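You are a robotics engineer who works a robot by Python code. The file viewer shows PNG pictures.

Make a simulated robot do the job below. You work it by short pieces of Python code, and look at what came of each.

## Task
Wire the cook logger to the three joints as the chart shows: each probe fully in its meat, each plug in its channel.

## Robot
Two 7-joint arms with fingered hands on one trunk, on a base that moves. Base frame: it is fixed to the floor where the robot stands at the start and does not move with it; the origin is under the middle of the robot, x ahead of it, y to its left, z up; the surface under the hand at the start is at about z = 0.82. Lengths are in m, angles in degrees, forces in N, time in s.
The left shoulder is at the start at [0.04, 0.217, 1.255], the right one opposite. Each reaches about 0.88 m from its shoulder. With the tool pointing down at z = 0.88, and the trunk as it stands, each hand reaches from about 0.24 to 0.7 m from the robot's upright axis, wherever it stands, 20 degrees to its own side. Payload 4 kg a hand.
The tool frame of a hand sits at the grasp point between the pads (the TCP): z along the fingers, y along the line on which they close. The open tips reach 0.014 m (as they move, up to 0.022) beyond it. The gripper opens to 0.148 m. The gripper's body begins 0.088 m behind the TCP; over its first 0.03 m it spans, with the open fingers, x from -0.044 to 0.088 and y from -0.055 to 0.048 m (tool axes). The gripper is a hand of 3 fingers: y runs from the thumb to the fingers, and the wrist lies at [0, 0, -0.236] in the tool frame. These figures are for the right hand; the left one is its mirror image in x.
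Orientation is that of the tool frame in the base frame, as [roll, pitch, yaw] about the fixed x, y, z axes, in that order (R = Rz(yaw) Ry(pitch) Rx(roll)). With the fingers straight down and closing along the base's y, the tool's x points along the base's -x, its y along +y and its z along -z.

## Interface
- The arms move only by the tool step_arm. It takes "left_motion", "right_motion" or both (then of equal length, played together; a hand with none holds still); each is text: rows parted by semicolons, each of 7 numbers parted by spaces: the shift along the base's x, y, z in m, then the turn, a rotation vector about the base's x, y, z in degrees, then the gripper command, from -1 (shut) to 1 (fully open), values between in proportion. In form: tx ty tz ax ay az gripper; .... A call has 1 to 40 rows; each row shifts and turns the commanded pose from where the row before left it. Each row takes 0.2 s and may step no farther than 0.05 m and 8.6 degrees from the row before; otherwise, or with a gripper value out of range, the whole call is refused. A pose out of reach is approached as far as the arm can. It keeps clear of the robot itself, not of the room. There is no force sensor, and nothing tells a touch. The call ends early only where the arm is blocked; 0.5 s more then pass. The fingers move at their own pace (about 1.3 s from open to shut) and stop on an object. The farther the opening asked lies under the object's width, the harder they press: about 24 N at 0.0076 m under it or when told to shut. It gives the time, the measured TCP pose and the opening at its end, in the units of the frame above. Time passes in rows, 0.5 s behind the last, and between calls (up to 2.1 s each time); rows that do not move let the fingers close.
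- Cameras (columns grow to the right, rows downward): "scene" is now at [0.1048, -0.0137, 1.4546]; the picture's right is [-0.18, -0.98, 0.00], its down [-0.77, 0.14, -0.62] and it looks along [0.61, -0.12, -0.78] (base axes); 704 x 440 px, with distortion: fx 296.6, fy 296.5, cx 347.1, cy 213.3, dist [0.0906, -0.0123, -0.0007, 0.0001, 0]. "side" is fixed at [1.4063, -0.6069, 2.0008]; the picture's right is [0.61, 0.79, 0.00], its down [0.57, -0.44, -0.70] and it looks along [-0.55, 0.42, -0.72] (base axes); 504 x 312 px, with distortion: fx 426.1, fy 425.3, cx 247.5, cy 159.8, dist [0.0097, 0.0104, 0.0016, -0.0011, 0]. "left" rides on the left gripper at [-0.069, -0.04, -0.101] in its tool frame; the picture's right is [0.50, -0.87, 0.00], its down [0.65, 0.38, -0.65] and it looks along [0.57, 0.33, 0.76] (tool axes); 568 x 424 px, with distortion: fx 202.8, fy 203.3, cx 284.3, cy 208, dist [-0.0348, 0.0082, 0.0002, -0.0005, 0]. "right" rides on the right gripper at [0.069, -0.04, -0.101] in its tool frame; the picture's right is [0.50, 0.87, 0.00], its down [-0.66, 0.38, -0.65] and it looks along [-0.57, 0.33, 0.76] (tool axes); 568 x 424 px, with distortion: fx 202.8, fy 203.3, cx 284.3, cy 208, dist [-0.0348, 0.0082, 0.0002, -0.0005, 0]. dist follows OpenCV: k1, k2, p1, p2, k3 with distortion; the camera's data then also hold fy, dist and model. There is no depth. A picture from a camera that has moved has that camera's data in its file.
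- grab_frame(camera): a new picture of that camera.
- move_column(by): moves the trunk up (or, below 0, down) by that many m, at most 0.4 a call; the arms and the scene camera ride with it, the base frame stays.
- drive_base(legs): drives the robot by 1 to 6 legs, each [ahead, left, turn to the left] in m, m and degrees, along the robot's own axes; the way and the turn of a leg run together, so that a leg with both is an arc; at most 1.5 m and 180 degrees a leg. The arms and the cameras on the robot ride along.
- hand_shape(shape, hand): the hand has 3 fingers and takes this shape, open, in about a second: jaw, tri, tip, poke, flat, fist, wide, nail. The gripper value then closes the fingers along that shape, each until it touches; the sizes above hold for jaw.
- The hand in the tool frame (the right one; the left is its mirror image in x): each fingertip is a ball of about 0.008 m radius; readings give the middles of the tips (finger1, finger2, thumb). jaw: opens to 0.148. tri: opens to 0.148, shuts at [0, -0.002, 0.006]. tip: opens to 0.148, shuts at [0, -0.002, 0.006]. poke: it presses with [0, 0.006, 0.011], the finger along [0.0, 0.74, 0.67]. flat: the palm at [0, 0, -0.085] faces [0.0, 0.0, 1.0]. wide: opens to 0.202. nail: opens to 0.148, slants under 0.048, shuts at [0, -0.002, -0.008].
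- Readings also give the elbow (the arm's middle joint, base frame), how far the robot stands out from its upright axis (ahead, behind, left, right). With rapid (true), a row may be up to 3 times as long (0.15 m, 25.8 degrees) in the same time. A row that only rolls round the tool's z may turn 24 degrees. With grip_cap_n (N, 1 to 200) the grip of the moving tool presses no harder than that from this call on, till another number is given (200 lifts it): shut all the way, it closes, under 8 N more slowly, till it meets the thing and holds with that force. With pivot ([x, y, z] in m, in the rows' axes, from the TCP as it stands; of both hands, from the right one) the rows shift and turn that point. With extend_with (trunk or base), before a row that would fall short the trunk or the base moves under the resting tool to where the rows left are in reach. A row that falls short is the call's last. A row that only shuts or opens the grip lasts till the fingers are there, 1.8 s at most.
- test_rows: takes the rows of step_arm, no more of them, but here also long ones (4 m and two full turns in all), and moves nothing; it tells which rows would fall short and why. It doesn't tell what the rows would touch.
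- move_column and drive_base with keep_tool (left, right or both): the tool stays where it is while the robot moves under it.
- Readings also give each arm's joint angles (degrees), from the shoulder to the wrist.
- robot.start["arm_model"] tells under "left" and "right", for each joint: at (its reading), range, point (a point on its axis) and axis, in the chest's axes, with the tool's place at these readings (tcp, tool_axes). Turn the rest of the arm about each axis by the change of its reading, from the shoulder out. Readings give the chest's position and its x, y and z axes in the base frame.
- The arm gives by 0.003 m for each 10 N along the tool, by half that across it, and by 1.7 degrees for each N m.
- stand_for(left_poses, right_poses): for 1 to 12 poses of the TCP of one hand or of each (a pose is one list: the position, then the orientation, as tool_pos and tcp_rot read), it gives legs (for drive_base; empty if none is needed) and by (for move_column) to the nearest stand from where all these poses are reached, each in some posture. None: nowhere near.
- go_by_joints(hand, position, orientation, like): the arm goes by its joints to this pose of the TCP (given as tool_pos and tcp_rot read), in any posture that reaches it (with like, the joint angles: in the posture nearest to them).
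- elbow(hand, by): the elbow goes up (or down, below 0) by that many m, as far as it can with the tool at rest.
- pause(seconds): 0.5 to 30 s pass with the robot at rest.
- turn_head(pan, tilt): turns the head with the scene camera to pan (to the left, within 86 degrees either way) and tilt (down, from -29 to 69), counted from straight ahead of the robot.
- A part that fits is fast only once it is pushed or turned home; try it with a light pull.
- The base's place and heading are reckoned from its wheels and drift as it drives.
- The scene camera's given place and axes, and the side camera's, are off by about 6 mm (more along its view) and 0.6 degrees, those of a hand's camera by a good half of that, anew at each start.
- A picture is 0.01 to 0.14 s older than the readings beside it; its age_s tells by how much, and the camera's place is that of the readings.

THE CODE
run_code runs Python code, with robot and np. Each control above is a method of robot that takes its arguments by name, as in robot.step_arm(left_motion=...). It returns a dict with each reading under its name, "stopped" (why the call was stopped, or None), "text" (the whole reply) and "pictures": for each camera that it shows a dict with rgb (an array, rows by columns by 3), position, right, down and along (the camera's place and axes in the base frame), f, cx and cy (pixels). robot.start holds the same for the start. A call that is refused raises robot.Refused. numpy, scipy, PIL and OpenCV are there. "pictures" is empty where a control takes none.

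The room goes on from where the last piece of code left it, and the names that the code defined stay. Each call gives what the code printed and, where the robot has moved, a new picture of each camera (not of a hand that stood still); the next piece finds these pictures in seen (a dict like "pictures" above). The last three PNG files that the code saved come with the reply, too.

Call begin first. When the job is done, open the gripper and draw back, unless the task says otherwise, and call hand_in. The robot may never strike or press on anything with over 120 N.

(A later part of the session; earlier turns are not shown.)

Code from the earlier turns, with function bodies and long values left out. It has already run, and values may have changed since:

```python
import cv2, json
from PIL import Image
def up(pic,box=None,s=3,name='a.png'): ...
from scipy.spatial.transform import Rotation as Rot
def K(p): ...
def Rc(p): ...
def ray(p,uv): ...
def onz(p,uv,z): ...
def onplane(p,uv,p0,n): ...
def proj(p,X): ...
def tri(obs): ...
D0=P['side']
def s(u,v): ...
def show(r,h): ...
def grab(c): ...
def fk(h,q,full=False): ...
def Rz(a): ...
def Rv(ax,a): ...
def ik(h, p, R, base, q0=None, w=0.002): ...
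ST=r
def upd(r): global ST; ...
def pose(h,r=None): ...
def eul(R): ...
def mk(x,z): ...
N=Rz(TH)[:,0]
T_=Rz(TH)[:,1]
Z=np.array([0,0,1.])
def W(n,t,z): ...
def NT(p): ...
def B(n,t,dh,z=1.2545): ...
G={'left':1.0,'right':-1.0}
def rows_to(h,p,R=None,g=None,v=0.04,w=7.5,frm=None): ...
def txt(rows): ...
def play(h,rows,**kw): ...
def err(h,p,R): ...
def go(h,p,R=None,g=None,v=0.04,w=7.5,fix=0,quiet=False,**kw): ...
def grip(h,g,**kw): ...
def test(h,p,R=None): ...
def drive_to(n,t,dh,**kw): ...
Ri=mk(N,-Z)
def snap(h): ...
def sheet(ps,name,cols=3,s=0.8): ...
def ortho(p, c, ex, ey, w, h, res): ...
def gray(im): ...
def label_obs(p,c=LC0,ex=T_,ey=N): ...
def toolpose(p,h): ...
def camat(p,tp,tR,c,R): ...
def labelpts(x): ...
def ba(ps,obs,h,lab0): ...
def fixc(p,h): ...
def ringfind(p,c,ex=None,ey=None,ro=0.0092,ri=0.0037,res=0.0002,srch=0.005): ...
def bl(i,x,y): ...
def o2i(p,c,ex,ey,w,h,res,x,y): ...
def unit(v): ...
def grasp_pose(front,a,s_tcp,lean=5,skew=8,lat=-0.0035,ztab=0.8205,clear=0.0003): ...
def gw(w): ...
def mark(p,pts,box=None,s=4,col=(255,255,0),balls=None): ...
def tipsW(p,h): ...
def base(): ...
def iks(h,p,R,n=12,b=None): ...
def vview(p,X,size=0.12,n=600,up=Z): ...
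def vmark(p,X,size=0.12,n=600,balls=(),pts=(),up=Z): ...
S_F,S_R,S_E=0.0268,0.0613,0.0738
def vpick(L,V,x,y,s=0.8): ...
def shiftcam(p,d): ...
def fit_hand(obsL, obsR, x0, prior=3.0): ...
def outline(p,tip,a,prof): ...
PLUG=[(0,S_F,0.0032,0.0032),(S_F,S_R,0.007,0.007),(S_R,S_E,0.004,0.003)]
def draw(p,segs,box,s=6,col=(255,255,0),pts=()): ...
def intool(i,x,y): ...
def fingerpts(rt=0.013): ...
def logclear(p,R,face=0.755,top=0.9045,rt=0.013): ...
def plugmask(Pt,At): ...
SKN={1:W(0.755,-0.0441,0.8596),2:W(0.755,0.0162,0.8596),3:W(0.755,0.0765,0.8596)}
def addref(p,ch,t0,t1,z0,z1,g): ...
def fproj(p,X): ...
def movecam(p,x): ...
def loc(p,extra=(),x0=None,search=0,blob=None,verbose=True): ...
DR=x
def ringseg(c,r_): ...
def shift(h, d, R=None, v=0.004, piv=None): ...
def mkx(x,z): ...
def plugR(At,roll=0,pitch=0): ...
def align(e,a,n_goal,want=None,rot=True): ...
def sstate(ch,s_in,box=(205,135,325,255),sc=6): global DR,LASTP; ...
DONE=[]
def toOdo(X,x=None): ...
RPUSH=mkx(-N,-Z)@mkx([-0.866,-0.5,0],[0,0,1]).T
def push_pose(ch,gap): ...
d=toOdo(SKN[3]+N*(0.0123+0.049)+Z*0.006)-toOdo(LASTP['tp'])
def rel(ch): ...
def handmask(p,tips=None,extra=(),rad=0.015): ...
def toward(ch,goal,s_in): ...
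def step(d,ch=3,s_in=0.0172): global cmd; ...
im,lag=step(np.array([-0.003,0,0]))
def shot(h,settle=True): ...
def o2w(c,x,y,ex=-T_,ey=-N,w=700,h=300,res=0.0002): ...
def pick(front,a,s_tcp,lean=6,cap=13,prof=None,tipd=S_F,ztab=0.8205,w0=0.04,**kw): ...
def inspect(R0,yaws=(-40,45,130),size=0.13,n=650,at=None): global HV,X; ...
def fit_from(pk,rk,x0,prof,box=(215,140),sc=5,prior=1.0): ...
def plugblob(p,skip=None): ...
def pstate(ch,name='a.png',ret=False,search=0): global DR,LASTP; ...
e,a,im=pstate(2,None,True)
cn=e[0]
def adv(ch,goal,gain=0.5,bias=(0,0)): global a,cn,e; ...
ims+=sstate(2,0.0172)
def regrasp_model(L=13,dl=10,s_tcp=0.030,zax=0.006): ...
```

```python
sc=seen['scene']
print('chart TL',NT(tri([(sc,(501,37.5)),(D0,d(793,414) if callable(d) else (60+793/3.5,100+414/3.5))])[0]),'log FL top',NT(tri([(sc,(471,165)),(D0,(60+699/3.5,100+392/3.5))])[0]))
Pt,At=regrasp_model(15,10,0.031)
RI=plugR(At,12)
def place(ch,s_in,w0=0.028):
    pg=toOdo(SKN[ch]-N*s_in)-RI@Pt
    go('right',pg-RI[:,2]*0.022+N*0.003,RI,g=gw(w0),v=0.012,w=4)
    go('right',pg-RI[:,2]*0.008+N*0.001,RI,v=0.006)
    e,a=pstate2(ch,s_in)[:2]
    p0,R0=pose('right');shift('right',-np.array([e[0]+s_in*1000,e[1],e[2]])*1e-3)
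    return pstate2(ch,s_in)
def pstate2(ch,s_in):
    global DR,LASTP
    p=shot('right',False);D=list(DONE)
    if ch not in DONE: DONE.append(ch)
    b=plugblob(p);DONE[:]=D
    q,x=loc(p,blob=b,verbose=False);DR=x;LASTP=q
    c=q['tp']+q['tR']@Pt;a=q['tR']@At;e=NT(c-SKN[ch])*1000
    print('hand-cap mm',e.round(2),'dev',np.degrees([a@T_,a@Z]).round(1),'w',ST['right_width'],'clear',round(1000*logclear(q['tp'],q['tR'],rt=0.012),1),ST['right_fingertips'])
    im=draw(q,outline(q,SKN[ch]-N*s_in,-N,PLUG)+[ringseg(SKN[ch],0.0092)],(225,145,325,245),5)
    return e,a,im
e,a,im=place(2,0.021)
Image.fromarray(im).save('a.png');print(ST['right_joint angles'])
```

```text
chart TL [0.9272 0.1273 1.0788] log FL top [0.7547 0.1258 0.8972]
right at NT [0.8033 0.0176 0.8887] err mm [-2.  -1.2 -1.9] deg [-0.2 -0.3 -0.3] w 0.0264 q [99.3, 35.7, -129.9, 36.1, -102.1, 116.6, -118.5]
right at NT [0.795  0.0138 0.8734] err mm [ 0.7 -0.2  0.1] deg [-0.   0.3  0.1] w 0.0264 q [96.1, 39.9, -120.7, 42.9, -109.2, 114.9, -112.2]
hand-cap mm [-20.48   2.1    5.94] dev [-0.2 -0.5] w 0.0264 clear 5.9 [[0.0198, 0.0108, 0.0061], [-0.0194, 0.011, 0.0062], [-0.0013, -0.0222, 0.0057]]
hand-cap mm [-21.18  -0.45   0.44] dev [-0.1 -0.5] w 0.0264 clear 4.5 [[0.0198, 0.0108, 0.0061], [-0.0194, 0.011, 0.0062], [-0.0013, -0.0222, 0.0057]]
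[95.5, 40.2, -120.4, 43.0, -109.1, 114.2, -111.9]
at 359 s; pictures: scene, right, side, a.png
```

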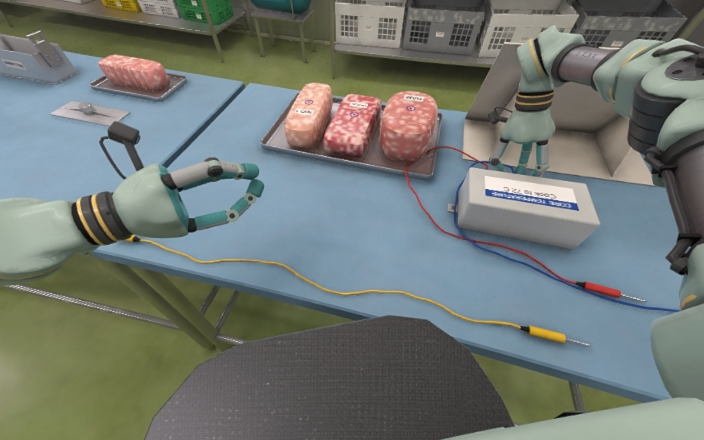

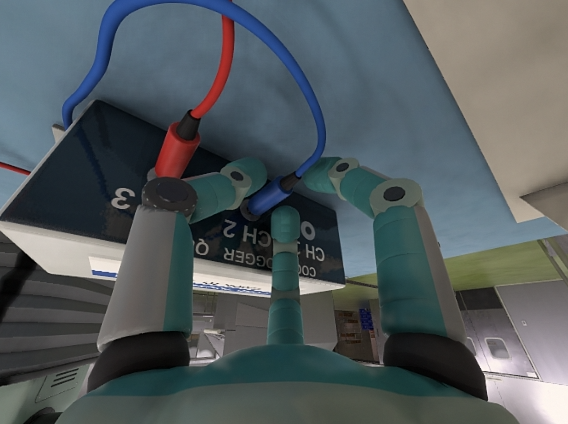

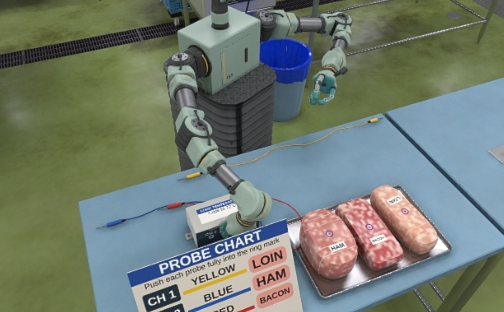

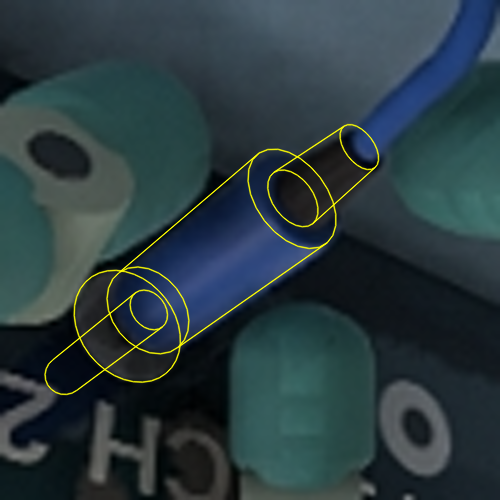

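```python
cmd=e.copy()
grip('right',-1,grip_cap_n=20)
def step2(ch,dn,s_in,gain=0.6):
    global cmd,lag,e
    d_=np.array([dn,gain*lag[1],gain*lag[2]])
    shift('right',d_*1e-3,v=0.001);cmd=cmd+d_
    e,a,im=pstate2(ch,s_in);lag=e-cmd;print('     lag',lag.round(1));return im
lag=np.zeros(3)
ims=[step2(2,0,0.021)]
for k in range(5):
    ims.append(step2(2,-2,0.021))
    if lag[0]>4.5 or e[0]<-27.5:break
sheet(ims,'a.png',3,1)
```

```text
right jaw w 0.0131 [[0.006, 0.0062, 0.0027], [-0.0068, 0.0069, 0.0031], [-0.0002, -0.0158, 0.0062]]
hand-cap mm [-20.62  -0.42  -0.01] dev [-0.7 -0.5] w 0.0131 clear 5.3 [[0.0077, 0.0069, 0.0037], [-0.0059, 0.0067, 0.0027], [-0.0002, -0.0158, 0.0062]]
     lag [ 0.6  0.  -0.5]
hand-cap mm [-20.95  -0.63  -0.4 ] dev [-0.7 -0.7] w 0.0124 clear 4.8 [[0.0058, 0.0069, 0.0041], [-0.0059, 0.0067, 0.0027], [0.0, -0.0151, 0.0054]]
     lag [ 2.2 -0.2 -0.6]
hand-cap mm [-21.24  -0.81  -0.15] dev [-0.7 -0.8] w 0.0123 clear 4.4 [[0.0067, 0.0071, 0.0039], [-0.0059, 0.0067, 0.0027], [0.0, -0.0151, 0.0054]]
     lag [ 3.9 -0.3  0. ]
hand-cap mm [-23.05  -0.81  -0.46] dev [-0.6 -0.9] w 0.0123 clear 2.5 [[0.0067, 0.0071, 0.0039], [-0.0059, 0.0067, 0.0027], [0.0, -0.0151, 0.0054]]
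     lag [ 4.1 -0.1 -0.3]
hand-cap mm [-24.73  -0.84  -0.64] dev [-0.5 -0.9] w 0.0123 clear 0.8 [[0.0067, 0.0071, 0.0039], [-0.0059, 0.0067, 0.0027], [0.0, -0.0151, 0.0054]]
     lag [ 4.4 -0.1 -0.3]
hand-cap mm [-27.14  -0.85  -0.89] dev [-0.2 -0.9] w 0.0123 clear -1.7 [[0.0067, 0.0071, 0.0039], [-0.0059, 0.0067, 0.0027], [0.0, -0.0151, 0.0054]]
     lag [ 4.  -0.  -0.4]
at 366 s; pictures: scene, right, side, a.png
```

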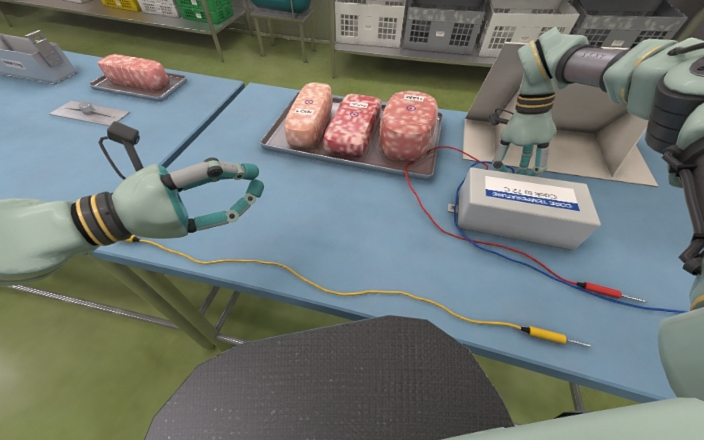

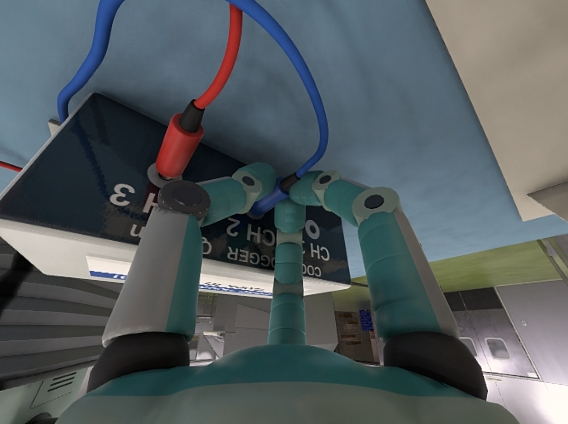

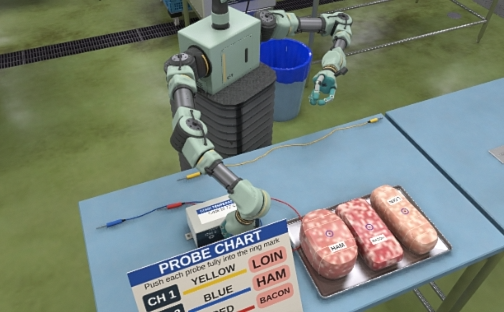

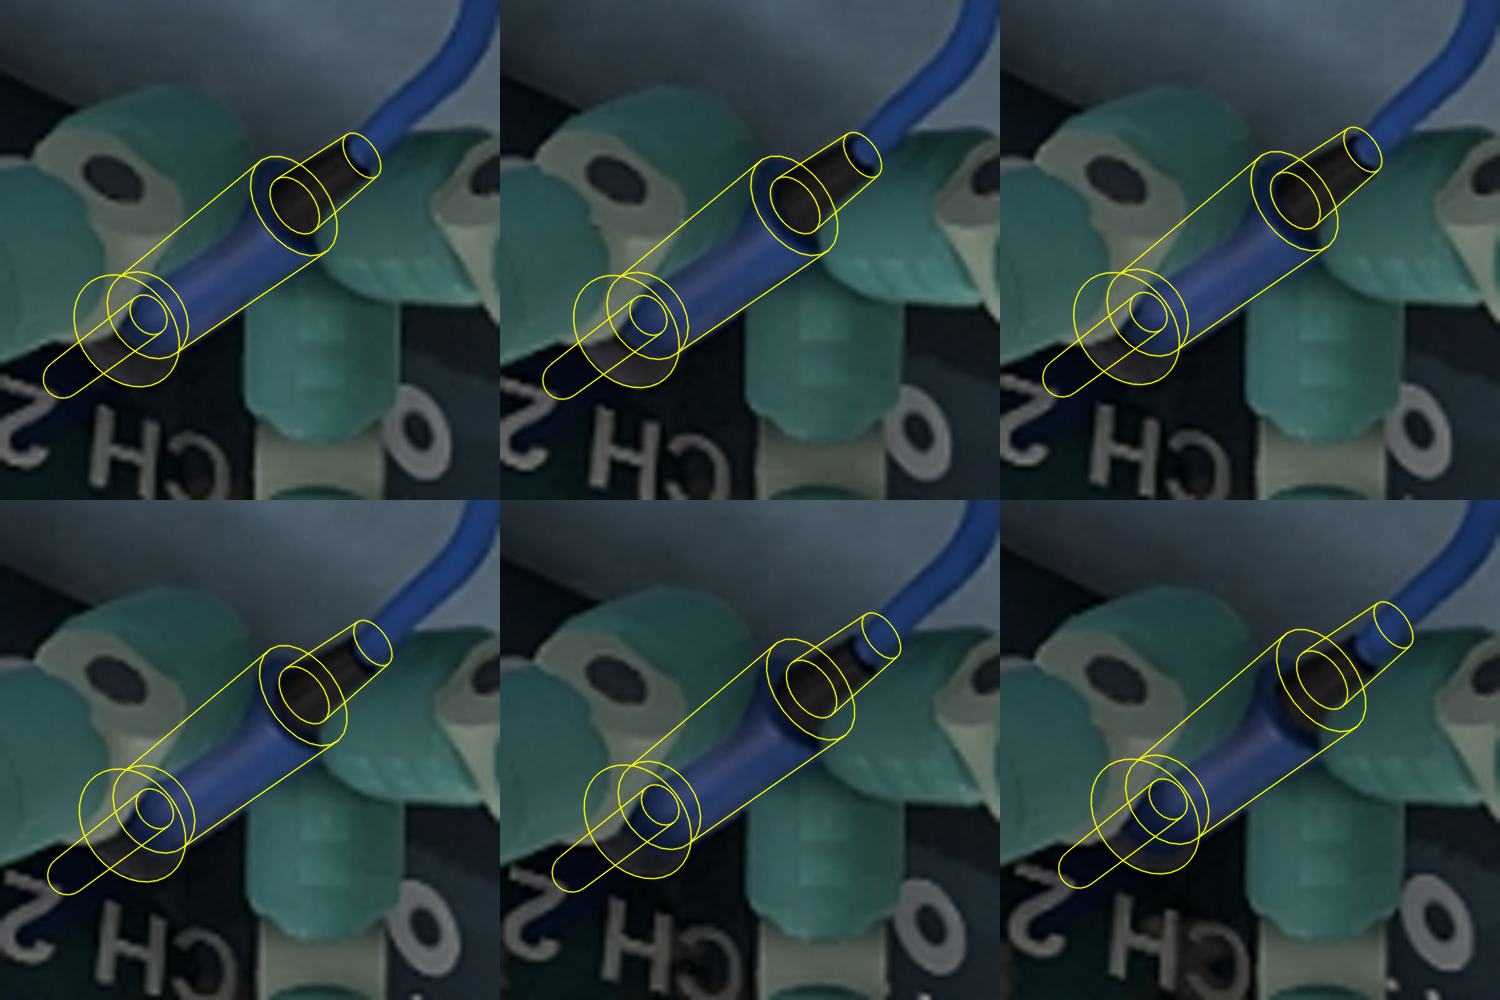

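```python
ims=[]
for k in range(3):
    ims.append(step2(2,-1.3,S_F))
    if lag[0]>5.8:break
ims.append(step2(2,lag[0],S_F))
def release():
    grip('right',gw(0.024))
    z=pose('right')[1][:,2]
    play('right',[np.r_[W(0.002,0,0)-0.001*z,0,0,0,gw(0.028)],np.r_[W(0.002,0,0)-0.004*z,0,0,0,gw(0.034)],np.r_[W(0.001,0,0)-0.009*z,0,0,0,gw(0.04)]])
release()
ims.append(pstate2(2,S_F)[2]);ims.append(mark(LASTP,[],(225,145,325,245),5))
sheet(ims,'a.png',3,1)
```

```text
hand-cap mm [-28.6   -0.91  -1.22] dev [-0.2 -0.9] w 0.0123 clear -3.2 [[0.0067, 0.0071, 0.0039], [-0.0059, 0.0067, 0.0027], [0.0, -0.0151, 0.0054]]
     lag [ 3.9 -0.1 -0.5]
hand-cap mm [-28.76  -0.97  -1.32] dev [-0.2 -1. ] w 0.0123 clear -3.5 [[0.0067, 0.0071, 0.0039], [-0.0054, 0.0063, 0.0029], [0.0, -0.0151, 0.0054]]
     lag [ 5.  -0.1 -0.3]
hand-cap mm [-29.02  -1.07  -1.05] dev [-0.2 -1. ] w 0.0123 clear -3.7 [[0.0067, 0.0071, 0.0039], [-0.0054, 0.0063, 0.0029], [0.0, -0.0151, 0.0054]]
     lag [ 6.1 -0.1  0.2]
hand-cap mm [-28.19  -0.75  -1.01] dev [-0.1 -0.7] w 0.0124 clear -2.7 [[0.0057, 0.0059, 0.0025], [-0.006, 0.0067, 0.0036], [0.0, -0.0151, 0.0054]]
     lag [0.8 0.3 0.1]
right jaw w 0.0243 [[0.0116, 0.0093, 0.0047], [-0.011, 0.0106, 0.0022], [0.0003, -0.0203, 0.0059]]
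hand-cap mm [-19.33  -0.24   9.82] dev [-0.4 -0.4] w 0.0425 clear 7.8 [[0.0237, 0.0133, 0.0061], [-0.0283, 0.0172, 0.0061], [0.0, -0.0286, 0.006]]
at 373 s; pictures: scene, right, side, a.png
```

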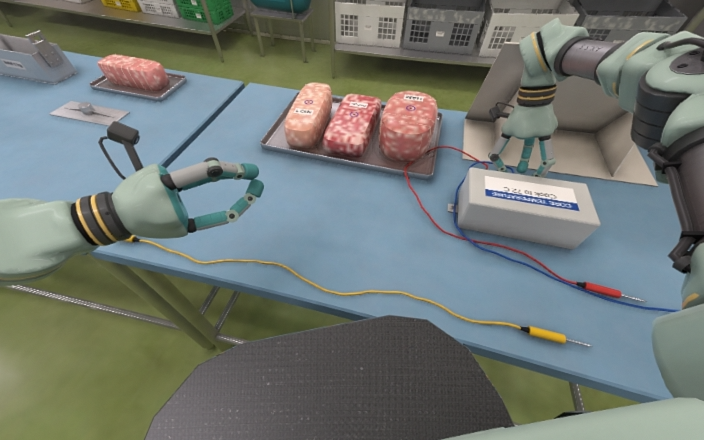

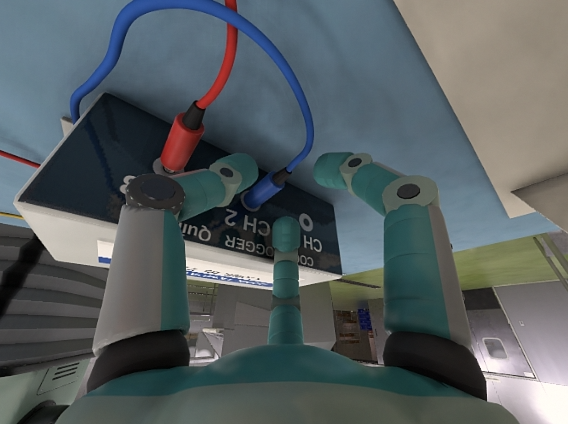

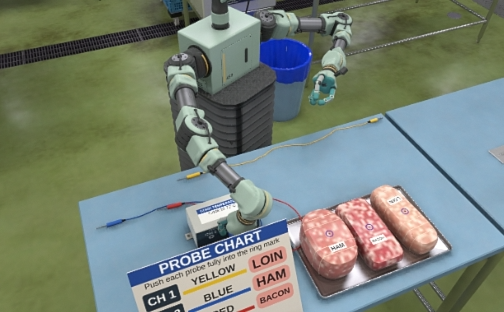

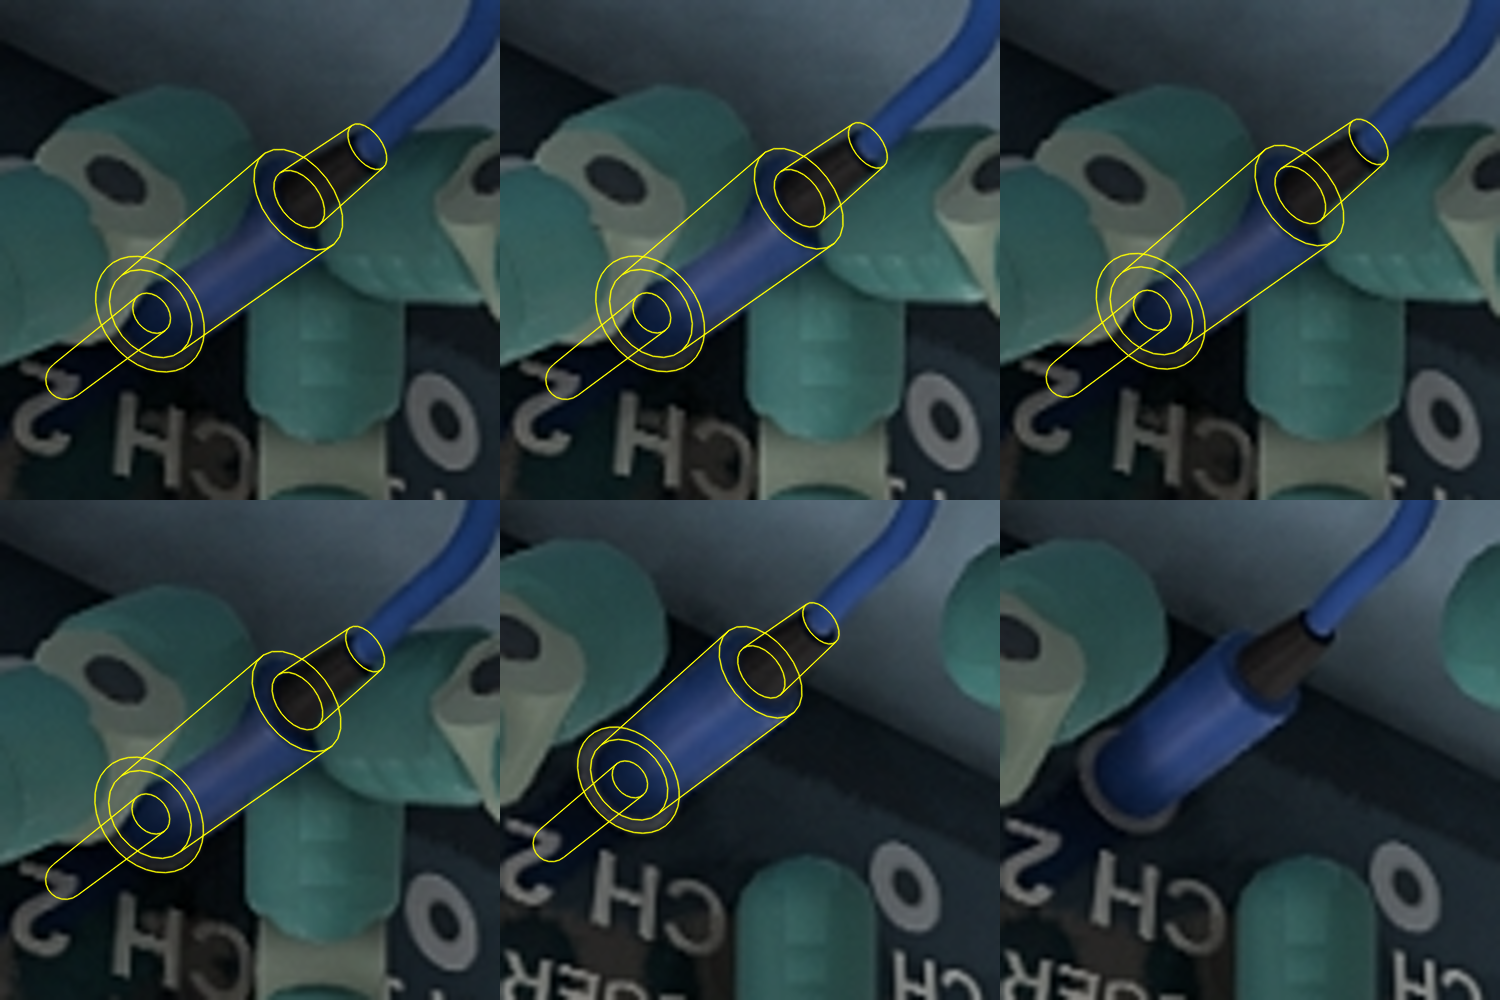

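```python
DONE.append(2)
shift('right',[-0.002,0,0.02],v=0.01)
RI=plugR(At,8)
go('right',toOdo(SKN[3]-N*0.0175)-RI@Pt+[0,0,0.035],RI,g=gw(0.028),v=0.015)
e,a,im=place(3,0.0175);ims=[im];print(ST['right_joint angles'])
cmd=e.copy();lag=np.zeros(3)
grip('right',-1,grip_cap_n=22)
ims.append(step2(3,0,0.0175))
for k in range(7):
    ims.append(step2(3,-2,0.0175))
    if lag[0]>5.2 or e[0]<-27.5:break
sheet(ims,'a.png',3,1)
```

```text
right at NT [0.7981 0.0725 0.9004] err mm [-0.2 -0.3  0.3] deg [ 0.3 -0.1  0.1] w 0.0276 q [97.6, 34.3, -119.8, 38.7, -106.8, 118.6, -113.5]
right at NT [0.8069 0.077  0.8864] err mm [-0.4 -1.8  0.3] deg [-0.1 -0.1  0. ] w 0.0276 q [94.3, 30.6, -120.1, 29.3, -105.8, 119.3, -119.0]
right at NT [0.802  0.0722 0.8727] err mm [-1.1  1.1  0.6] deg [-0.1 -0.1  0. ] w 0.0276 q [93.9, 33.0, -118.8, 34.4, -105.7, 116.3, -114.7]
hand-cap mm [-13.19  -0.49   6.57] dev [-0.1 -0.2] w 0.0276 clear 13.3 [[0.0194, 0.0114, 0.0057], [-0.0188, 0.0117, 0.006], [-0.0011, -0.0224, 0.0061]]
hand-cap mm [-18.18   0.15   0.35] dev [ 0.  -0.2] w 0.0277 clear 7.4 [[0.0194, 0.0114, 0.0057], [-0.0188, 0.0117, 0.006], [-0.0011, -0.0224, 0.0061]]
[93.9, 34.5, -118.0, 38.4, -105.7, 114.6, -111.3]
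right jaw w 0.0145 [[0.0058, 0.0058, 0.0049], [-0.0056, 0.0066, 0.0025], [-0.0002, -0.0157, 0.0045]]
hand-cap mm [-18.95  -0.81  -0.64] dev [-0.2 -0. ] w 0.0145 clear 6.7 [[0.0058, 0.0058, 0.0049], [-0.0061, 0.0072, 0.0033], [0.0001, -0.017, 0.0057]]
     lag [-0.8 -1.  -1. ]
hand-cap mm [-19.48  -0.92  -0.94] dev [-0.3 -0.1] w 0.0142 clear 6.2 [[0.0058, 0.0058, 0.0049], [-0.0049, 0.0065, 0.0035], [0.0002, -0.0161, 0.0056]]
     lag [ 0.7 -0.5 -0.7]
hand-cap mm [-20.2   -1.09  -1.25] dev [-0.3 -0.3] w 0.0142 clear 5.2 [[0.0058, 0.0058, 0.0049], [-0.0049, 0.0065, 0.0035], [0.0002, -0.0161, 0.0056]]
     lag [ 2.  -0.4 -0.6]
hand-cap mm [-22.29  -1.32  -0.94] dev [-0.2 -0.4] w 0.0142 clear 3.1 [[0.0058, 0.0058, 0.0049], [-0.0049, 0.0065, 0.0035], [0.0002, -0.0161, 0.0056]]
     lag [ 1.9 -0.4  0.1]
hand-cap mm [-23.24  -0.94  -1.1 ] dev [-0.1 -0.4] w 0.0142 clear 2.1 [[0.0058, 0.0058, 0.0049], [-0.0049, 0.0065, 0.0035], [0.0002, -0.0161, 0.0056]]
     lag [ 2.9  0.2 -0.1]
hand-cap mm [-25.75  -0.96  -1.03] dev [ 0.  -0.5] w 0.0142 clear -0.4 [[0.0058, 0.0058, 0.0049], [-0.0049, 0.0065, 0.0035], [0.0002, -0.0161, 0.0056]]
     lag [2.4 0.1 0. ]
hand-cap mm [-26.93  -0.94  -1.08] dev [ 0.  -0.5] w 0.0142 clear -1.6 [[0.0058, 0.0058, 0.0049], [-0.0049, 0.0065, 0.0035], [0.0002, -0.0161, 0.0056]]
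     lag [ 3.3  0.  -0. ]
hand-cap mm [-27.76  -0.68  -1.17] dev [ 0.1 -0.7] w 0.0141 clear -2.6 [[0.0074, 0.0061, 0.0036], [-0.0049, 0.0065, 0.0035], [0.0002, -0.0161, 0.0056]]
     lag [ 4.4  0.3 -0.1]
at 389 s; pictures: scene, right, side, a.png
```

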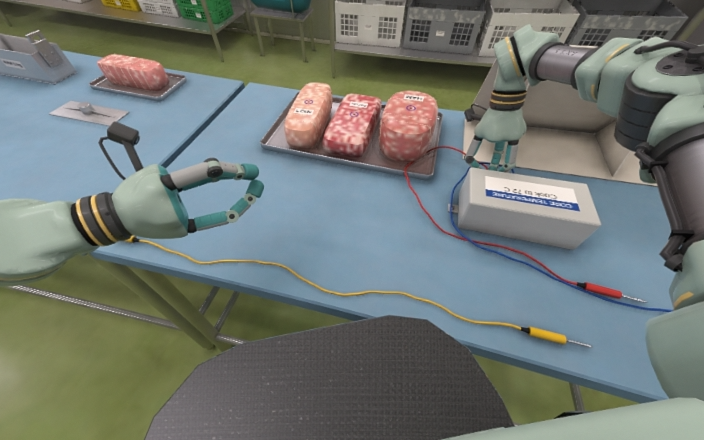

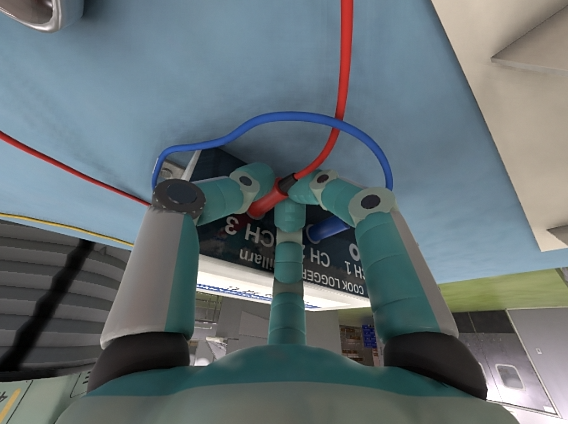

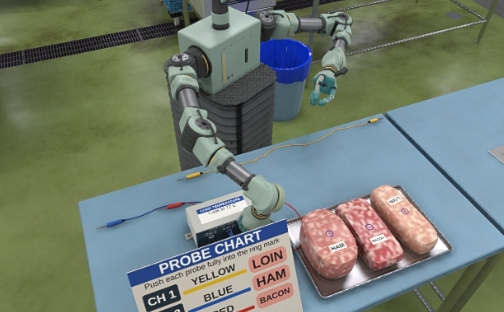

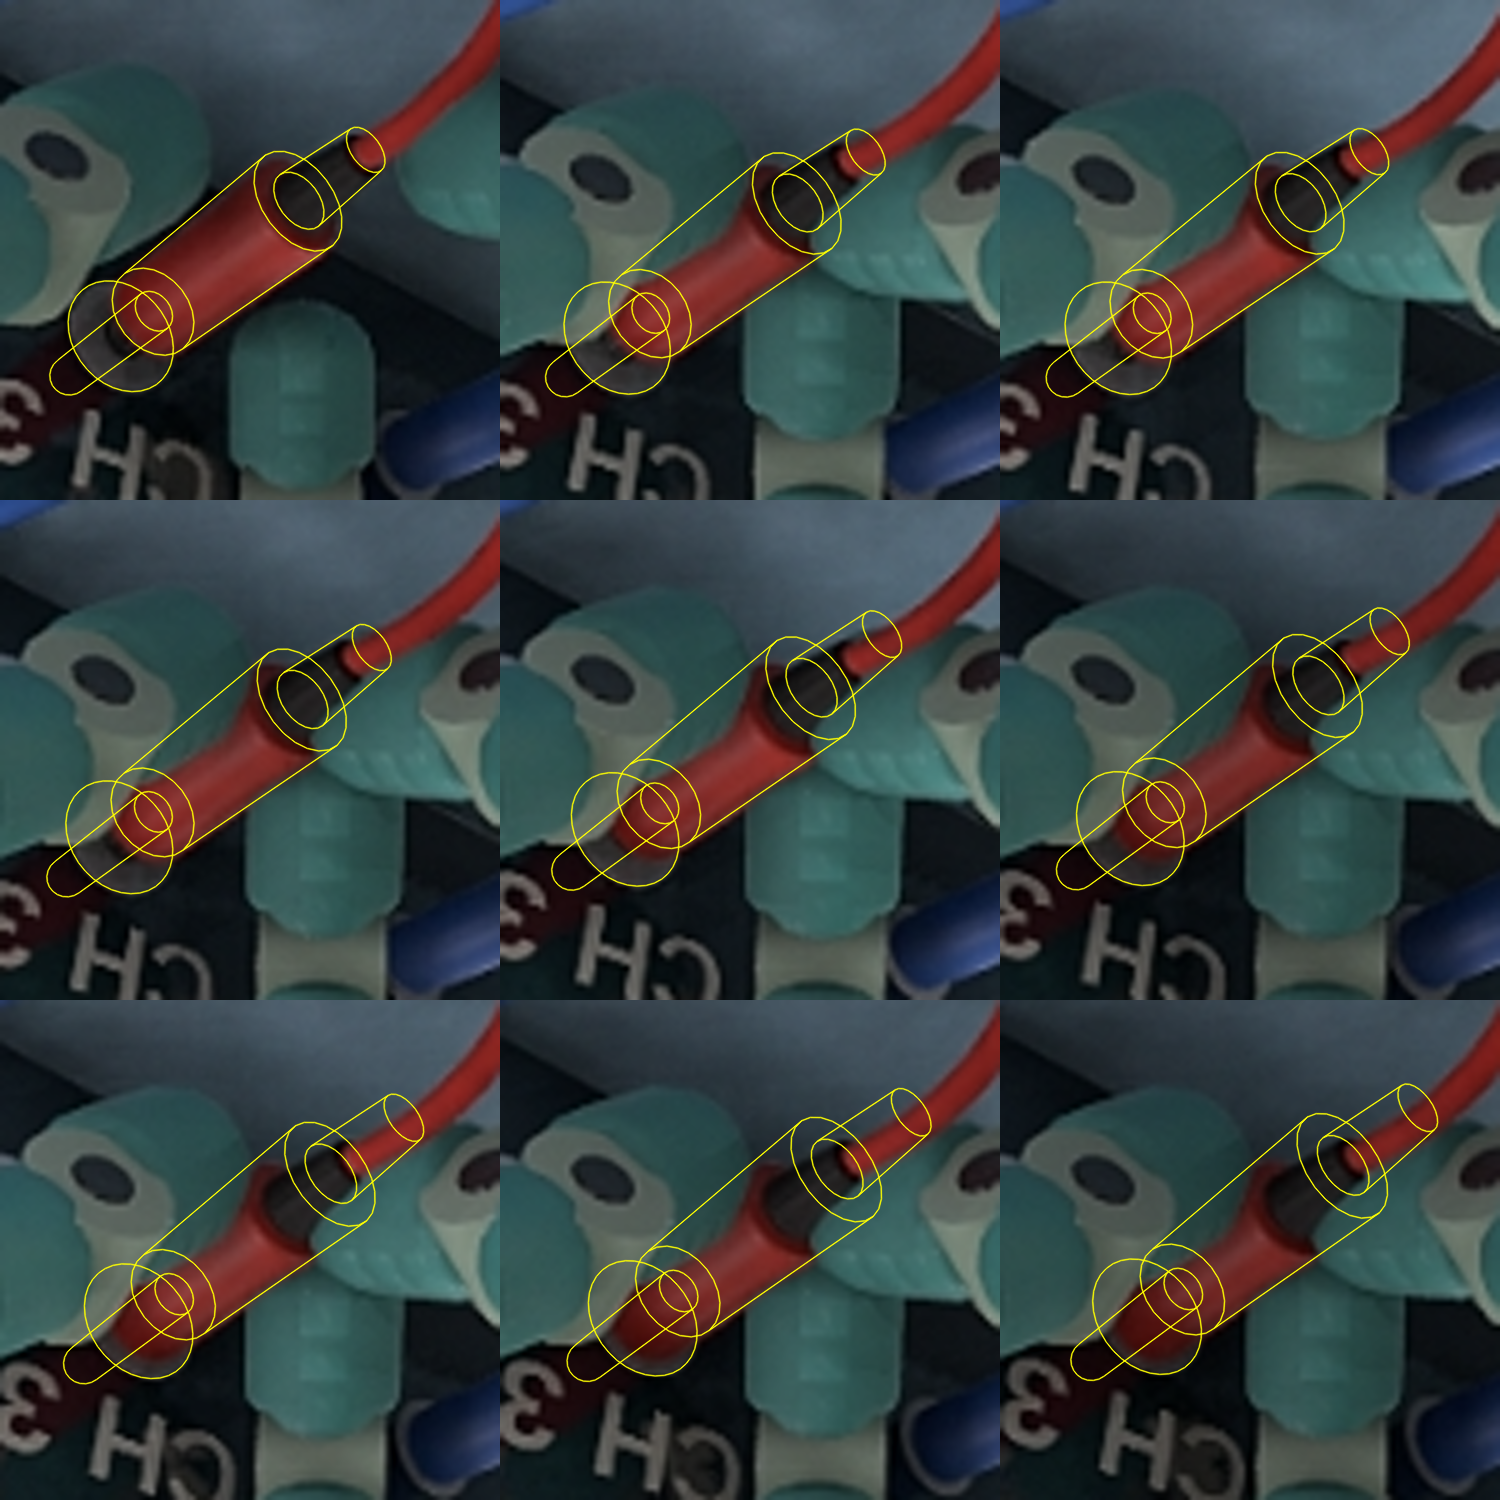

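```python
ims=[step2(3,-1.3,S_F)]
ims.append(step2(3,lag[0],S_F))
release()
ims.append(pstate2(3,S_F)[2])
shift('right',[-0.003,0,0.03],v=0.01)
def topcheck(t=0.03):
    go('right',W(0.765,t,0.945),Rz(35)@RPUSH,g=gw(0.06),v=0.012,w=6)
    q=movecam(shot('right'),DR);print('cam',NT(q['position']))
    o=ortho(q,W(0.78,0.0162,0.8596),T_,-N,1000,500,0.0002);cv2.line(o,(0,375),(999,375),(255,255,0),1);return o
o=topcheck(0.0)
Image.fromarray(o).save('b.png');sheet(ims,'a.png',3,1)
```

```text
hand-cap mm [-27.75  -0.65  -1.14] dev [ 0.1 -0.7] w 0.0141 clear -2.6 [[0.0074, 0.0061, 0.0036], [-0.0049, 0.0065, 0.0035], [0.0002, -0.0161, 0.0056]]
     lag [ 5.7  0.1 -0. ]
hand-cap mm [-27.12  -0.67  -0.71] dev [ 0.1 -0.4] w 0.014 clear -1.7 [[0.0067, 0.0064, 0.0038], [-0.0044, 0.0062, 0.0042], [0.0002, -0.0161, 0.0056]]
     lag [0.6 0.  0.4]
right jaw w 0.0218 [[0.0096, 0.0091, 0.0034], [-0.0091, 0.0089, 0.0038], [-0.0002, -0.0184, 0.0047]]
hand-cap mm [-19.59   1.24  12.42] dev [-0.2 -0.1] w 0.0432 clear 7.7 [[0.025, 0.0138, 0.0062], [-0.0265, 0.0165, 0.0058], [0.0, -0.0269, 0.0055]]
right at NT [ 0.7667 -0.0011  0.9474] err mm [-1.7  1.1 -2.4] deg [-0.3  0.3 -0.1] w 0.0608 q [112.7, 61.7, -116.5, 79.1, -110.6, 103.1, -147.8]
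cam [0.7579 0.0764 1.047 ]
at 399 s; pictures: scene, right, side, b.png, a.png
```

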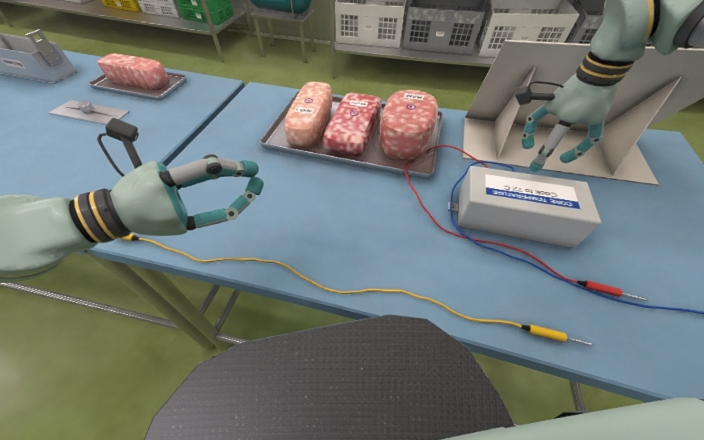

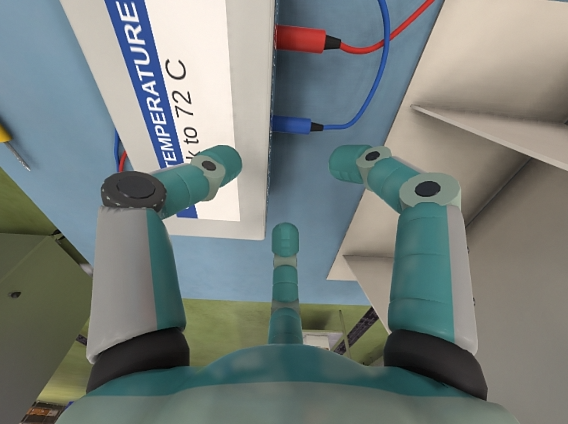

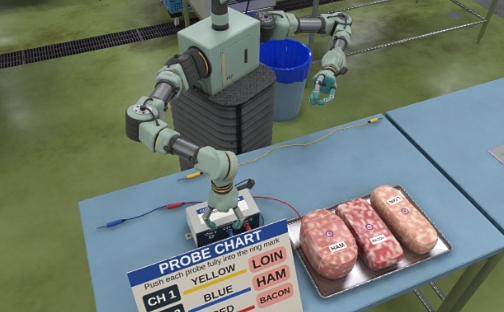

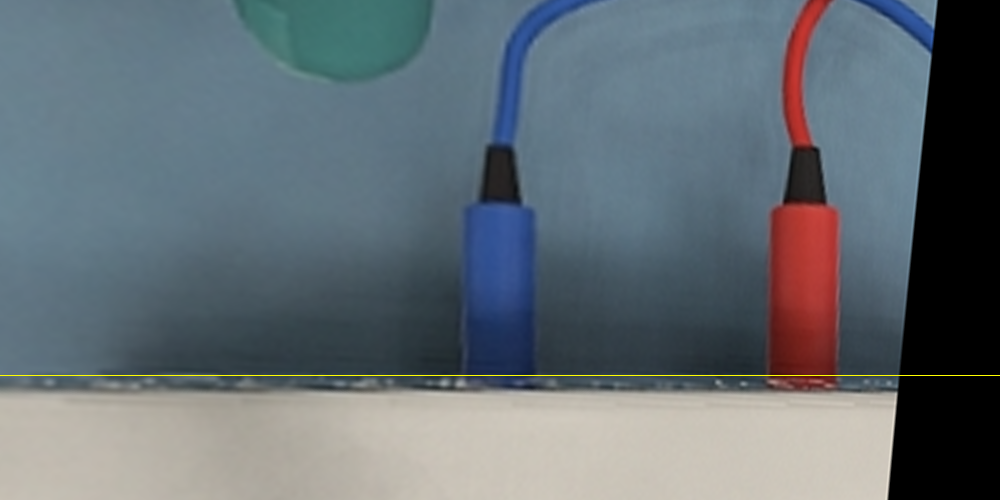

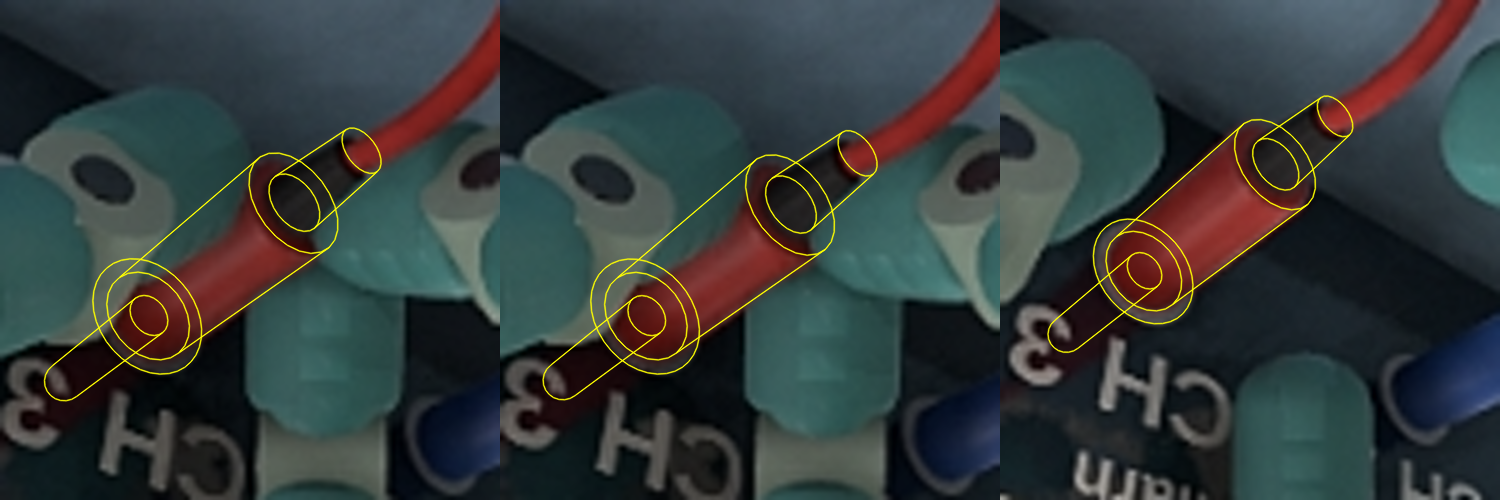

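```python
go('right',W(0.66,-0.08,1.0),Rz(10)@Ri,g=0.0)
r=upd(robot.turn_head(pan=-45,tilt=55));sc=r['pictures'].get('scene') or grab('scene')
AtA=np.array([-0.985,-0.14,0.1]);AtA=unit(AtA)
def mirror(v): m=np.array([0.5,0.866,0]);return v-2*m*(v@m)
AtB=mirror(AtA);print(AtB)
def holdR(At,a,zd): return mkx(a,zd)@mkx(At,[0,0,1]).T
for nm,A in (('A',AtA),('B',AtB)):
    R=holdR(A,-T_,-Z);print(nm,'pick',iks('right',W(0.55,-0.28,0.836),R,6))
    for b,tt,zz in [(B(0.1,0.3,25,1.13),0.28,0.97),(B(0.1,0.45,25,1.13),0.43,0.93),(B(0.1,0.6,25,1.13),0.565,0.94)]:
        R=holdR(A,-Z,Rz(10)@N);print(nm,'ins',iks('right',W(0.92,tt,zz),R,6,b))
```

```text
right at NT [ 0.6589 -0.0788  0.9983] err mm [ 1.1 -1.2  1.7] deg [ 0.1 -0.2 -0.2] w 0.0739 q [128.0, 81.5, -114.6, 102.2, -127.2, 127.1, -100.0]
[-0.3713  0.9231  0.1   ]
A pick [array([  71.,  110.,  -92.,  106., -119.,   85.,  169.]), array([151.,  49., 125., 106., -16.,  18., 135.])]
A ins [array([ 48.,  41., -47.,  91.,   2., -62., 169.]), array([ 37.,  26., -17.,  91.,   2., -55., 138.])]
A ins [array([ 43.,  38., -43.,  87.,  -5., -56., 169.]), array([ 33.,  24., -17.,  87.,  -5., -48., 139.])]
A ins [array([ 43.,  41., -43.,  89.,  -3., -57., 169.]), array([ 33.,  27., -17.,  89.,  -2., -50., 139.])]
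B pick [array([ 111.,  114., -113.,  106., -141.,  111., -129.]), array([  30.,  113.,  -69.,  106., -100.,   61., -107.]), array([ 51.,  24.,  80., 106.,  55., 156.,  88.]), array([131.,  39., 121., 106.,  49.,  29., 150.]), array([  42.,  112.,  -75.,  106., -107.,   69., -109.])]
B ins [array([ 36.,   2.,  13.,  91.,   8., -49., 169.]), array([  91.,   45., -118.,   91.,  151.,   72.,   77.]), array([ 37.,  -1.,  18.,  91.,   9., -49., 162.])]
B ins [array([ 33.,   3.,  13.,  87.,   5., -41., 169.]), array([  85.,   44., -117.,   87.,  147.,   72.,   80.]), array([ 33.,  -0.,  17.,  87.,   7., -41., 162.]), array([ 60.,  46., -76.,  87.,  -1., -64., -89.])]
B ins [array([ 32.,   5.,  13.,  89.,   8., -44., 169.]), array([  88.,   46., -120.,   89.,  147.,   71.,   81.]), array([ 33.,   2.,  17.,  89.,  10., -44., 163.]), array([ 62.,  49., -78.,  89.,   0., -64., -88.])]
at 403 s; pictures: scene, right, side
```

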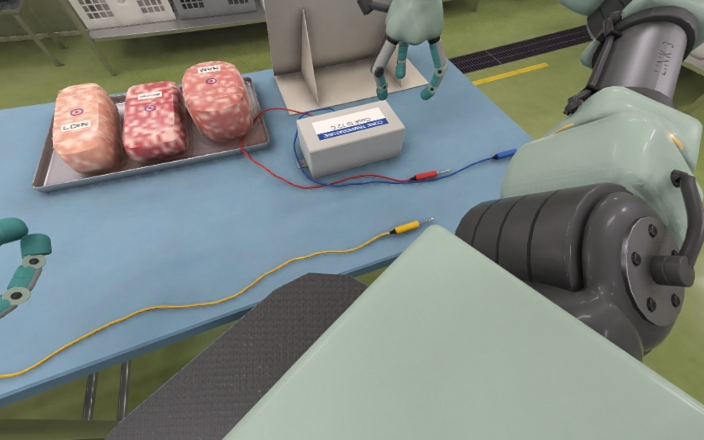

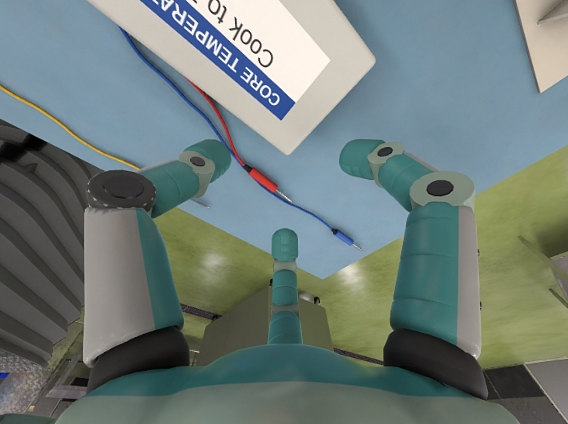

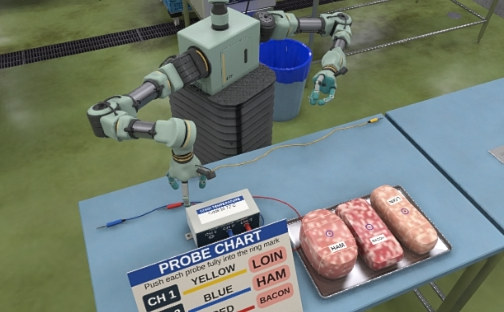

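```python
def chain(h,poses):
    fr=pose(h);rows=[];idx=[]
    for p_,R_ in poses:
        dp=np.array(p_)-fr[0];rv=Rot.from_matrix(R_@fr[1].T).as_rotvec(degrees=True)
        n=max(1,int(np.ceil(max(np.linalg.norm(dp)/0.1,np.linalg.norm(rv)/25))))
        rows+=[np.r_[dp/n,rv/n,G[h]]]*n;fr=(np.array(p_),R_);idx.append(len(rows))
    t=robot.test_rows(**{h+'_motion':txt(rows)})['text'];print(idx,t.split('\n')[0][:400]);return t
pr_=seen['right']
print('probe',NT(onz(pr_,(343,237),0.8275)),'red',NT(onz(pr_,(263,181),0.8275)))
RpB=holdR(AtB,-T_,-Z)
for yaw in (0,20,35):
  for via in (None,-45,-90):
    Rin=holdR(AtB,-Z,Rz(yaw)@N)
    ps_=[(W(0.55,-0.27,0.95),RpB),(W(0.55,-0.27,0.836),RpB),(W(0.55,-0.27,0.98),RpB)]
    if via is not None: ps_.append((W(0.6,0.1,1.0),Rz(via)@RpB))
    ps_+=[(W(0.72,0.25,1.03),Rin),(W(0.92,0.28,1.02),Rin),(W(0.92,0.28,0.96),Rin)]
    print(yaw,via,end=' ');chain('right',ps_)
```

```text
probe [ 0.5572 -0.32    0.8275] red [ 0.5616 -0.1159  0.8275]
0 None [3, 5, 7, 13, 16, 17] right hand would fall short: row 11, 12, 13, 14, 15, 16, 17 (row 11: joint 4 at its end (1 is at the shoulder); short by 0.061 m and 14.0 degrees; another posture of the arm reaches the last pose; with extend_with the robot looks for a place from which the rows are in reach)
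0 -45 [3, 5, 7, 11, 15, 18, 19] right hand would fall short: row 14, 15, 16, 17, 18, 19 (row 14: joint 3, 5 at its end (1 is at the shoulder); short by 0.014 m and 8.0 degrees; another posture of the arm reaches the last pose; with extend_with the robot looks for a place from which the rows are in reach)
0 -90 [3, 5, 7, 11, 15, 18, 19] right hand would fall short: row 15, 16, 17, 18, 19 (row 15: joint 3, 5 at its end (1 is at the shoulder); short by 0.049 m and 24.0 degrees; another posture of the arm reaches the last pose; with extend_with the robot looks for a place from which the rows are in reach)
20 None [3, 5, 7, 13, 16, 17] right hand would fall short: row 12, 13, 14, 15, 16, 17 (row 12: joint 4, 5 at its end (1 is at the shoulder); short by 0.059 m and 12.0 degrees; another posture of the arm reaches the last pose; with extend_with the robot looks for a place from which the rows are in reach)
20 -45 [3, 5, 7, 11, 15, 18, 19] right hand would fall short: row 14, 15, 16, 17, 18, 19 (row 14: joint 5 at its end (1 is at the shoulder); short by 0.021 m and 10.0 degrees; another posture of the arm reaches the last pose; with extend_with the robot looks for a place from which the rows are in reach)
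20 -90 [3, 5, 7, 11, 15, 18, 19] right hand would fall short: row 14, 15, 16, 17, 18, 19 (row 14: joint 3, 5 at its end (1 is at the shoulder); short by 0.016 m and 8.0 degrees; another posture of the arm reaches the last pose; with extend_with the robot looks for a place from which the rows are in reach)
35 None [3, 5, 7, 13, 16, 17] right hand would fall short: row 12, 13, 14, 15, 16, 17 (row 12: joint 5 at its end (1 is at the shoulder); short by 0.021 m and 4.0 degrees; another posture of the arm reaches the last pose; with extend_with the robot looks for a place from which the rows are in reach)
35 -45 [3, 5, 7, 11, 15, 18, 19] right hand would fall short: row 14, 15, 16, 17, 18, 19 (row 14: joint 5 at its end (1 is at the shoulder); short by 0.005 m and 2.0 degrees; another posture of the arm reaches the last pose; with extend_with the robot looks for a place from which the rows are in reach)
35 -90 [3, 5, 7, 11, 15, 18, 19] right hand would fall short: row 14, 15, 16, 17, 18, 19 (row 14: joint 5 at its end (1 is at the shoulder); short by 0.015 m and 8.0 degrees; another posture of the arm reaches the last pose; with extend_with the robot looks for a place from which the rows are in reach)
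at 403 s; pictures: scene, side
```

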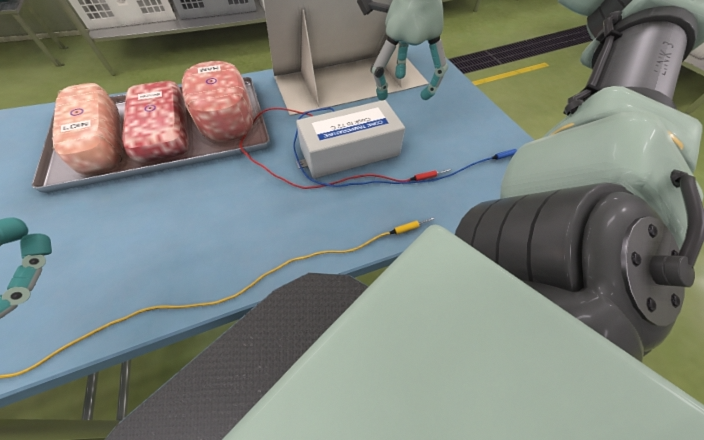

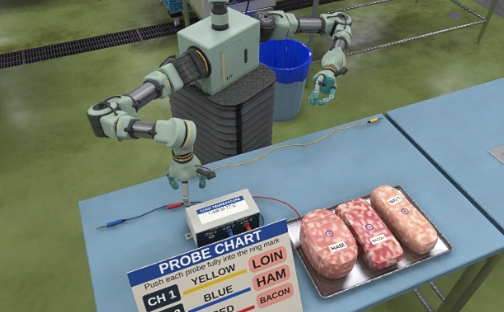

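```python
for yaw in (45,60):
  for via in (None,-45):
    Rin=holdR(AtB,-Z,Rz(yaw)@N)
    ps_=[(W(0.55,-0.27,0.95),RpB),(W(0.55,-0.27,0.98),RpB)]
    if via is not None: ps_.append((W(0.65,0.1,1.0),Rz(via)@RpB))
    ps_+=[(W(0.80,0.27,1.03),Rin),(W(0.92,0.28,1.02),Rin),(W(0.92,0.28,0.96),Rin)]
    print(yaw,via,end=' ');chain('right',ps_)
def world(h,q,b=None):
    b=b or base();T,R,pts=fk(h,q,True);Rb=Rz(b[2]);o=np.array([b[0],b[1],b[3]]);return o+Rb@T,Rb@R,[o+Rb@x for x in pts]
q1,_=ik('right',W(0.62,0.08,1.03),Rz(-20)@RpB,base(),ST['right_joint angles']);print(q1.round(0))
for yaw in (0,20):
    Rin=holdR(AtB,-Z,Rz(yaw)@N)
    for like in ([60,46,-76,87,-1,-64,-89],[50,40,-50,95,-1,-50,-120]):
        q2,e_=ik('right',W(0.80,0.22,1.05),Rin,base(),like);print(yaw,q2.round(0),round(e_,4))
        print([NT(world('right',q1+(q2-q1)*k)[0]).round(2).tolist() for k in np.linspace(0,1,7)],'elbow',NT(world('right',q2)[2][3]))
```

```text
45 None [3, 4, 10, 12, 13] every row is in reach
45 -45 [3, 4, 8, 12, 14, 15] every row is in reach
60 None [3, 4, 10, 12, 13] every row is in reach
60 -45 [3, 4, 8, 12, 14, 15] every row is in reach
[ 118.   61. -103.  111. -118.  128.  -63.]
0 [  56.   40.  -56.  120.   25. -117.  -93.] 0.0001
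[[0.62, 0.08, 1.03], [0.6, 0.23, 1.02], [0.57, 0.36, 1.08], [0.59, 0.42, 1.19], [0.69, 0.4, 1.23], [0.78, 0.32, 1.16], [0.8, 0.22, 1.05]] elbow [ 0.5498 -0.0459  0.9831]
0 [  40.   25.  -30.  120.   10. -105. -123.] 0.0
[[0.62, 0.08, 1.03], [0.6, 0.25, 1.02], [0.54, 0.39, 1.1], [0.54, 0.45, 1.22], [0.64, 0.41, 1.29], [0.76, 0.32, 1.22], [0.8, 0.22, 1.05]] elbow [0.502  0.0128 0.8937]
20 [ 67.  58. -73. 123.  20. -82. -96.] 0.0
[[0.62, 0.08, 1.03], [0.6, 0.19, 1.01], [0.57, 0.3, 1.04], [0.58, 0.36, 1.12], [0.66, 0.36, 1.16], [0.75, 0.31, 1.14], [0.8, 0.22, 1.05]] elbow [ 0.5381 -0.1384  1.0582]
20 [  47.   50.  -45.  123.   21.  -80. -115.] 0.0
[[0.62, 0.08, 1.03], [0.59, 0.21, 1.01], [0.55, 0.32, 1.06], [0.56, 0.38, 1.15], [0.64, 0.37, 1.21], [0.75, 0.31, 1.17], [0.8, 0.22, 1.05]] elbow [ 0.5188 -0.1191  0.9801]
at 403 s; pictures: scene, side
```

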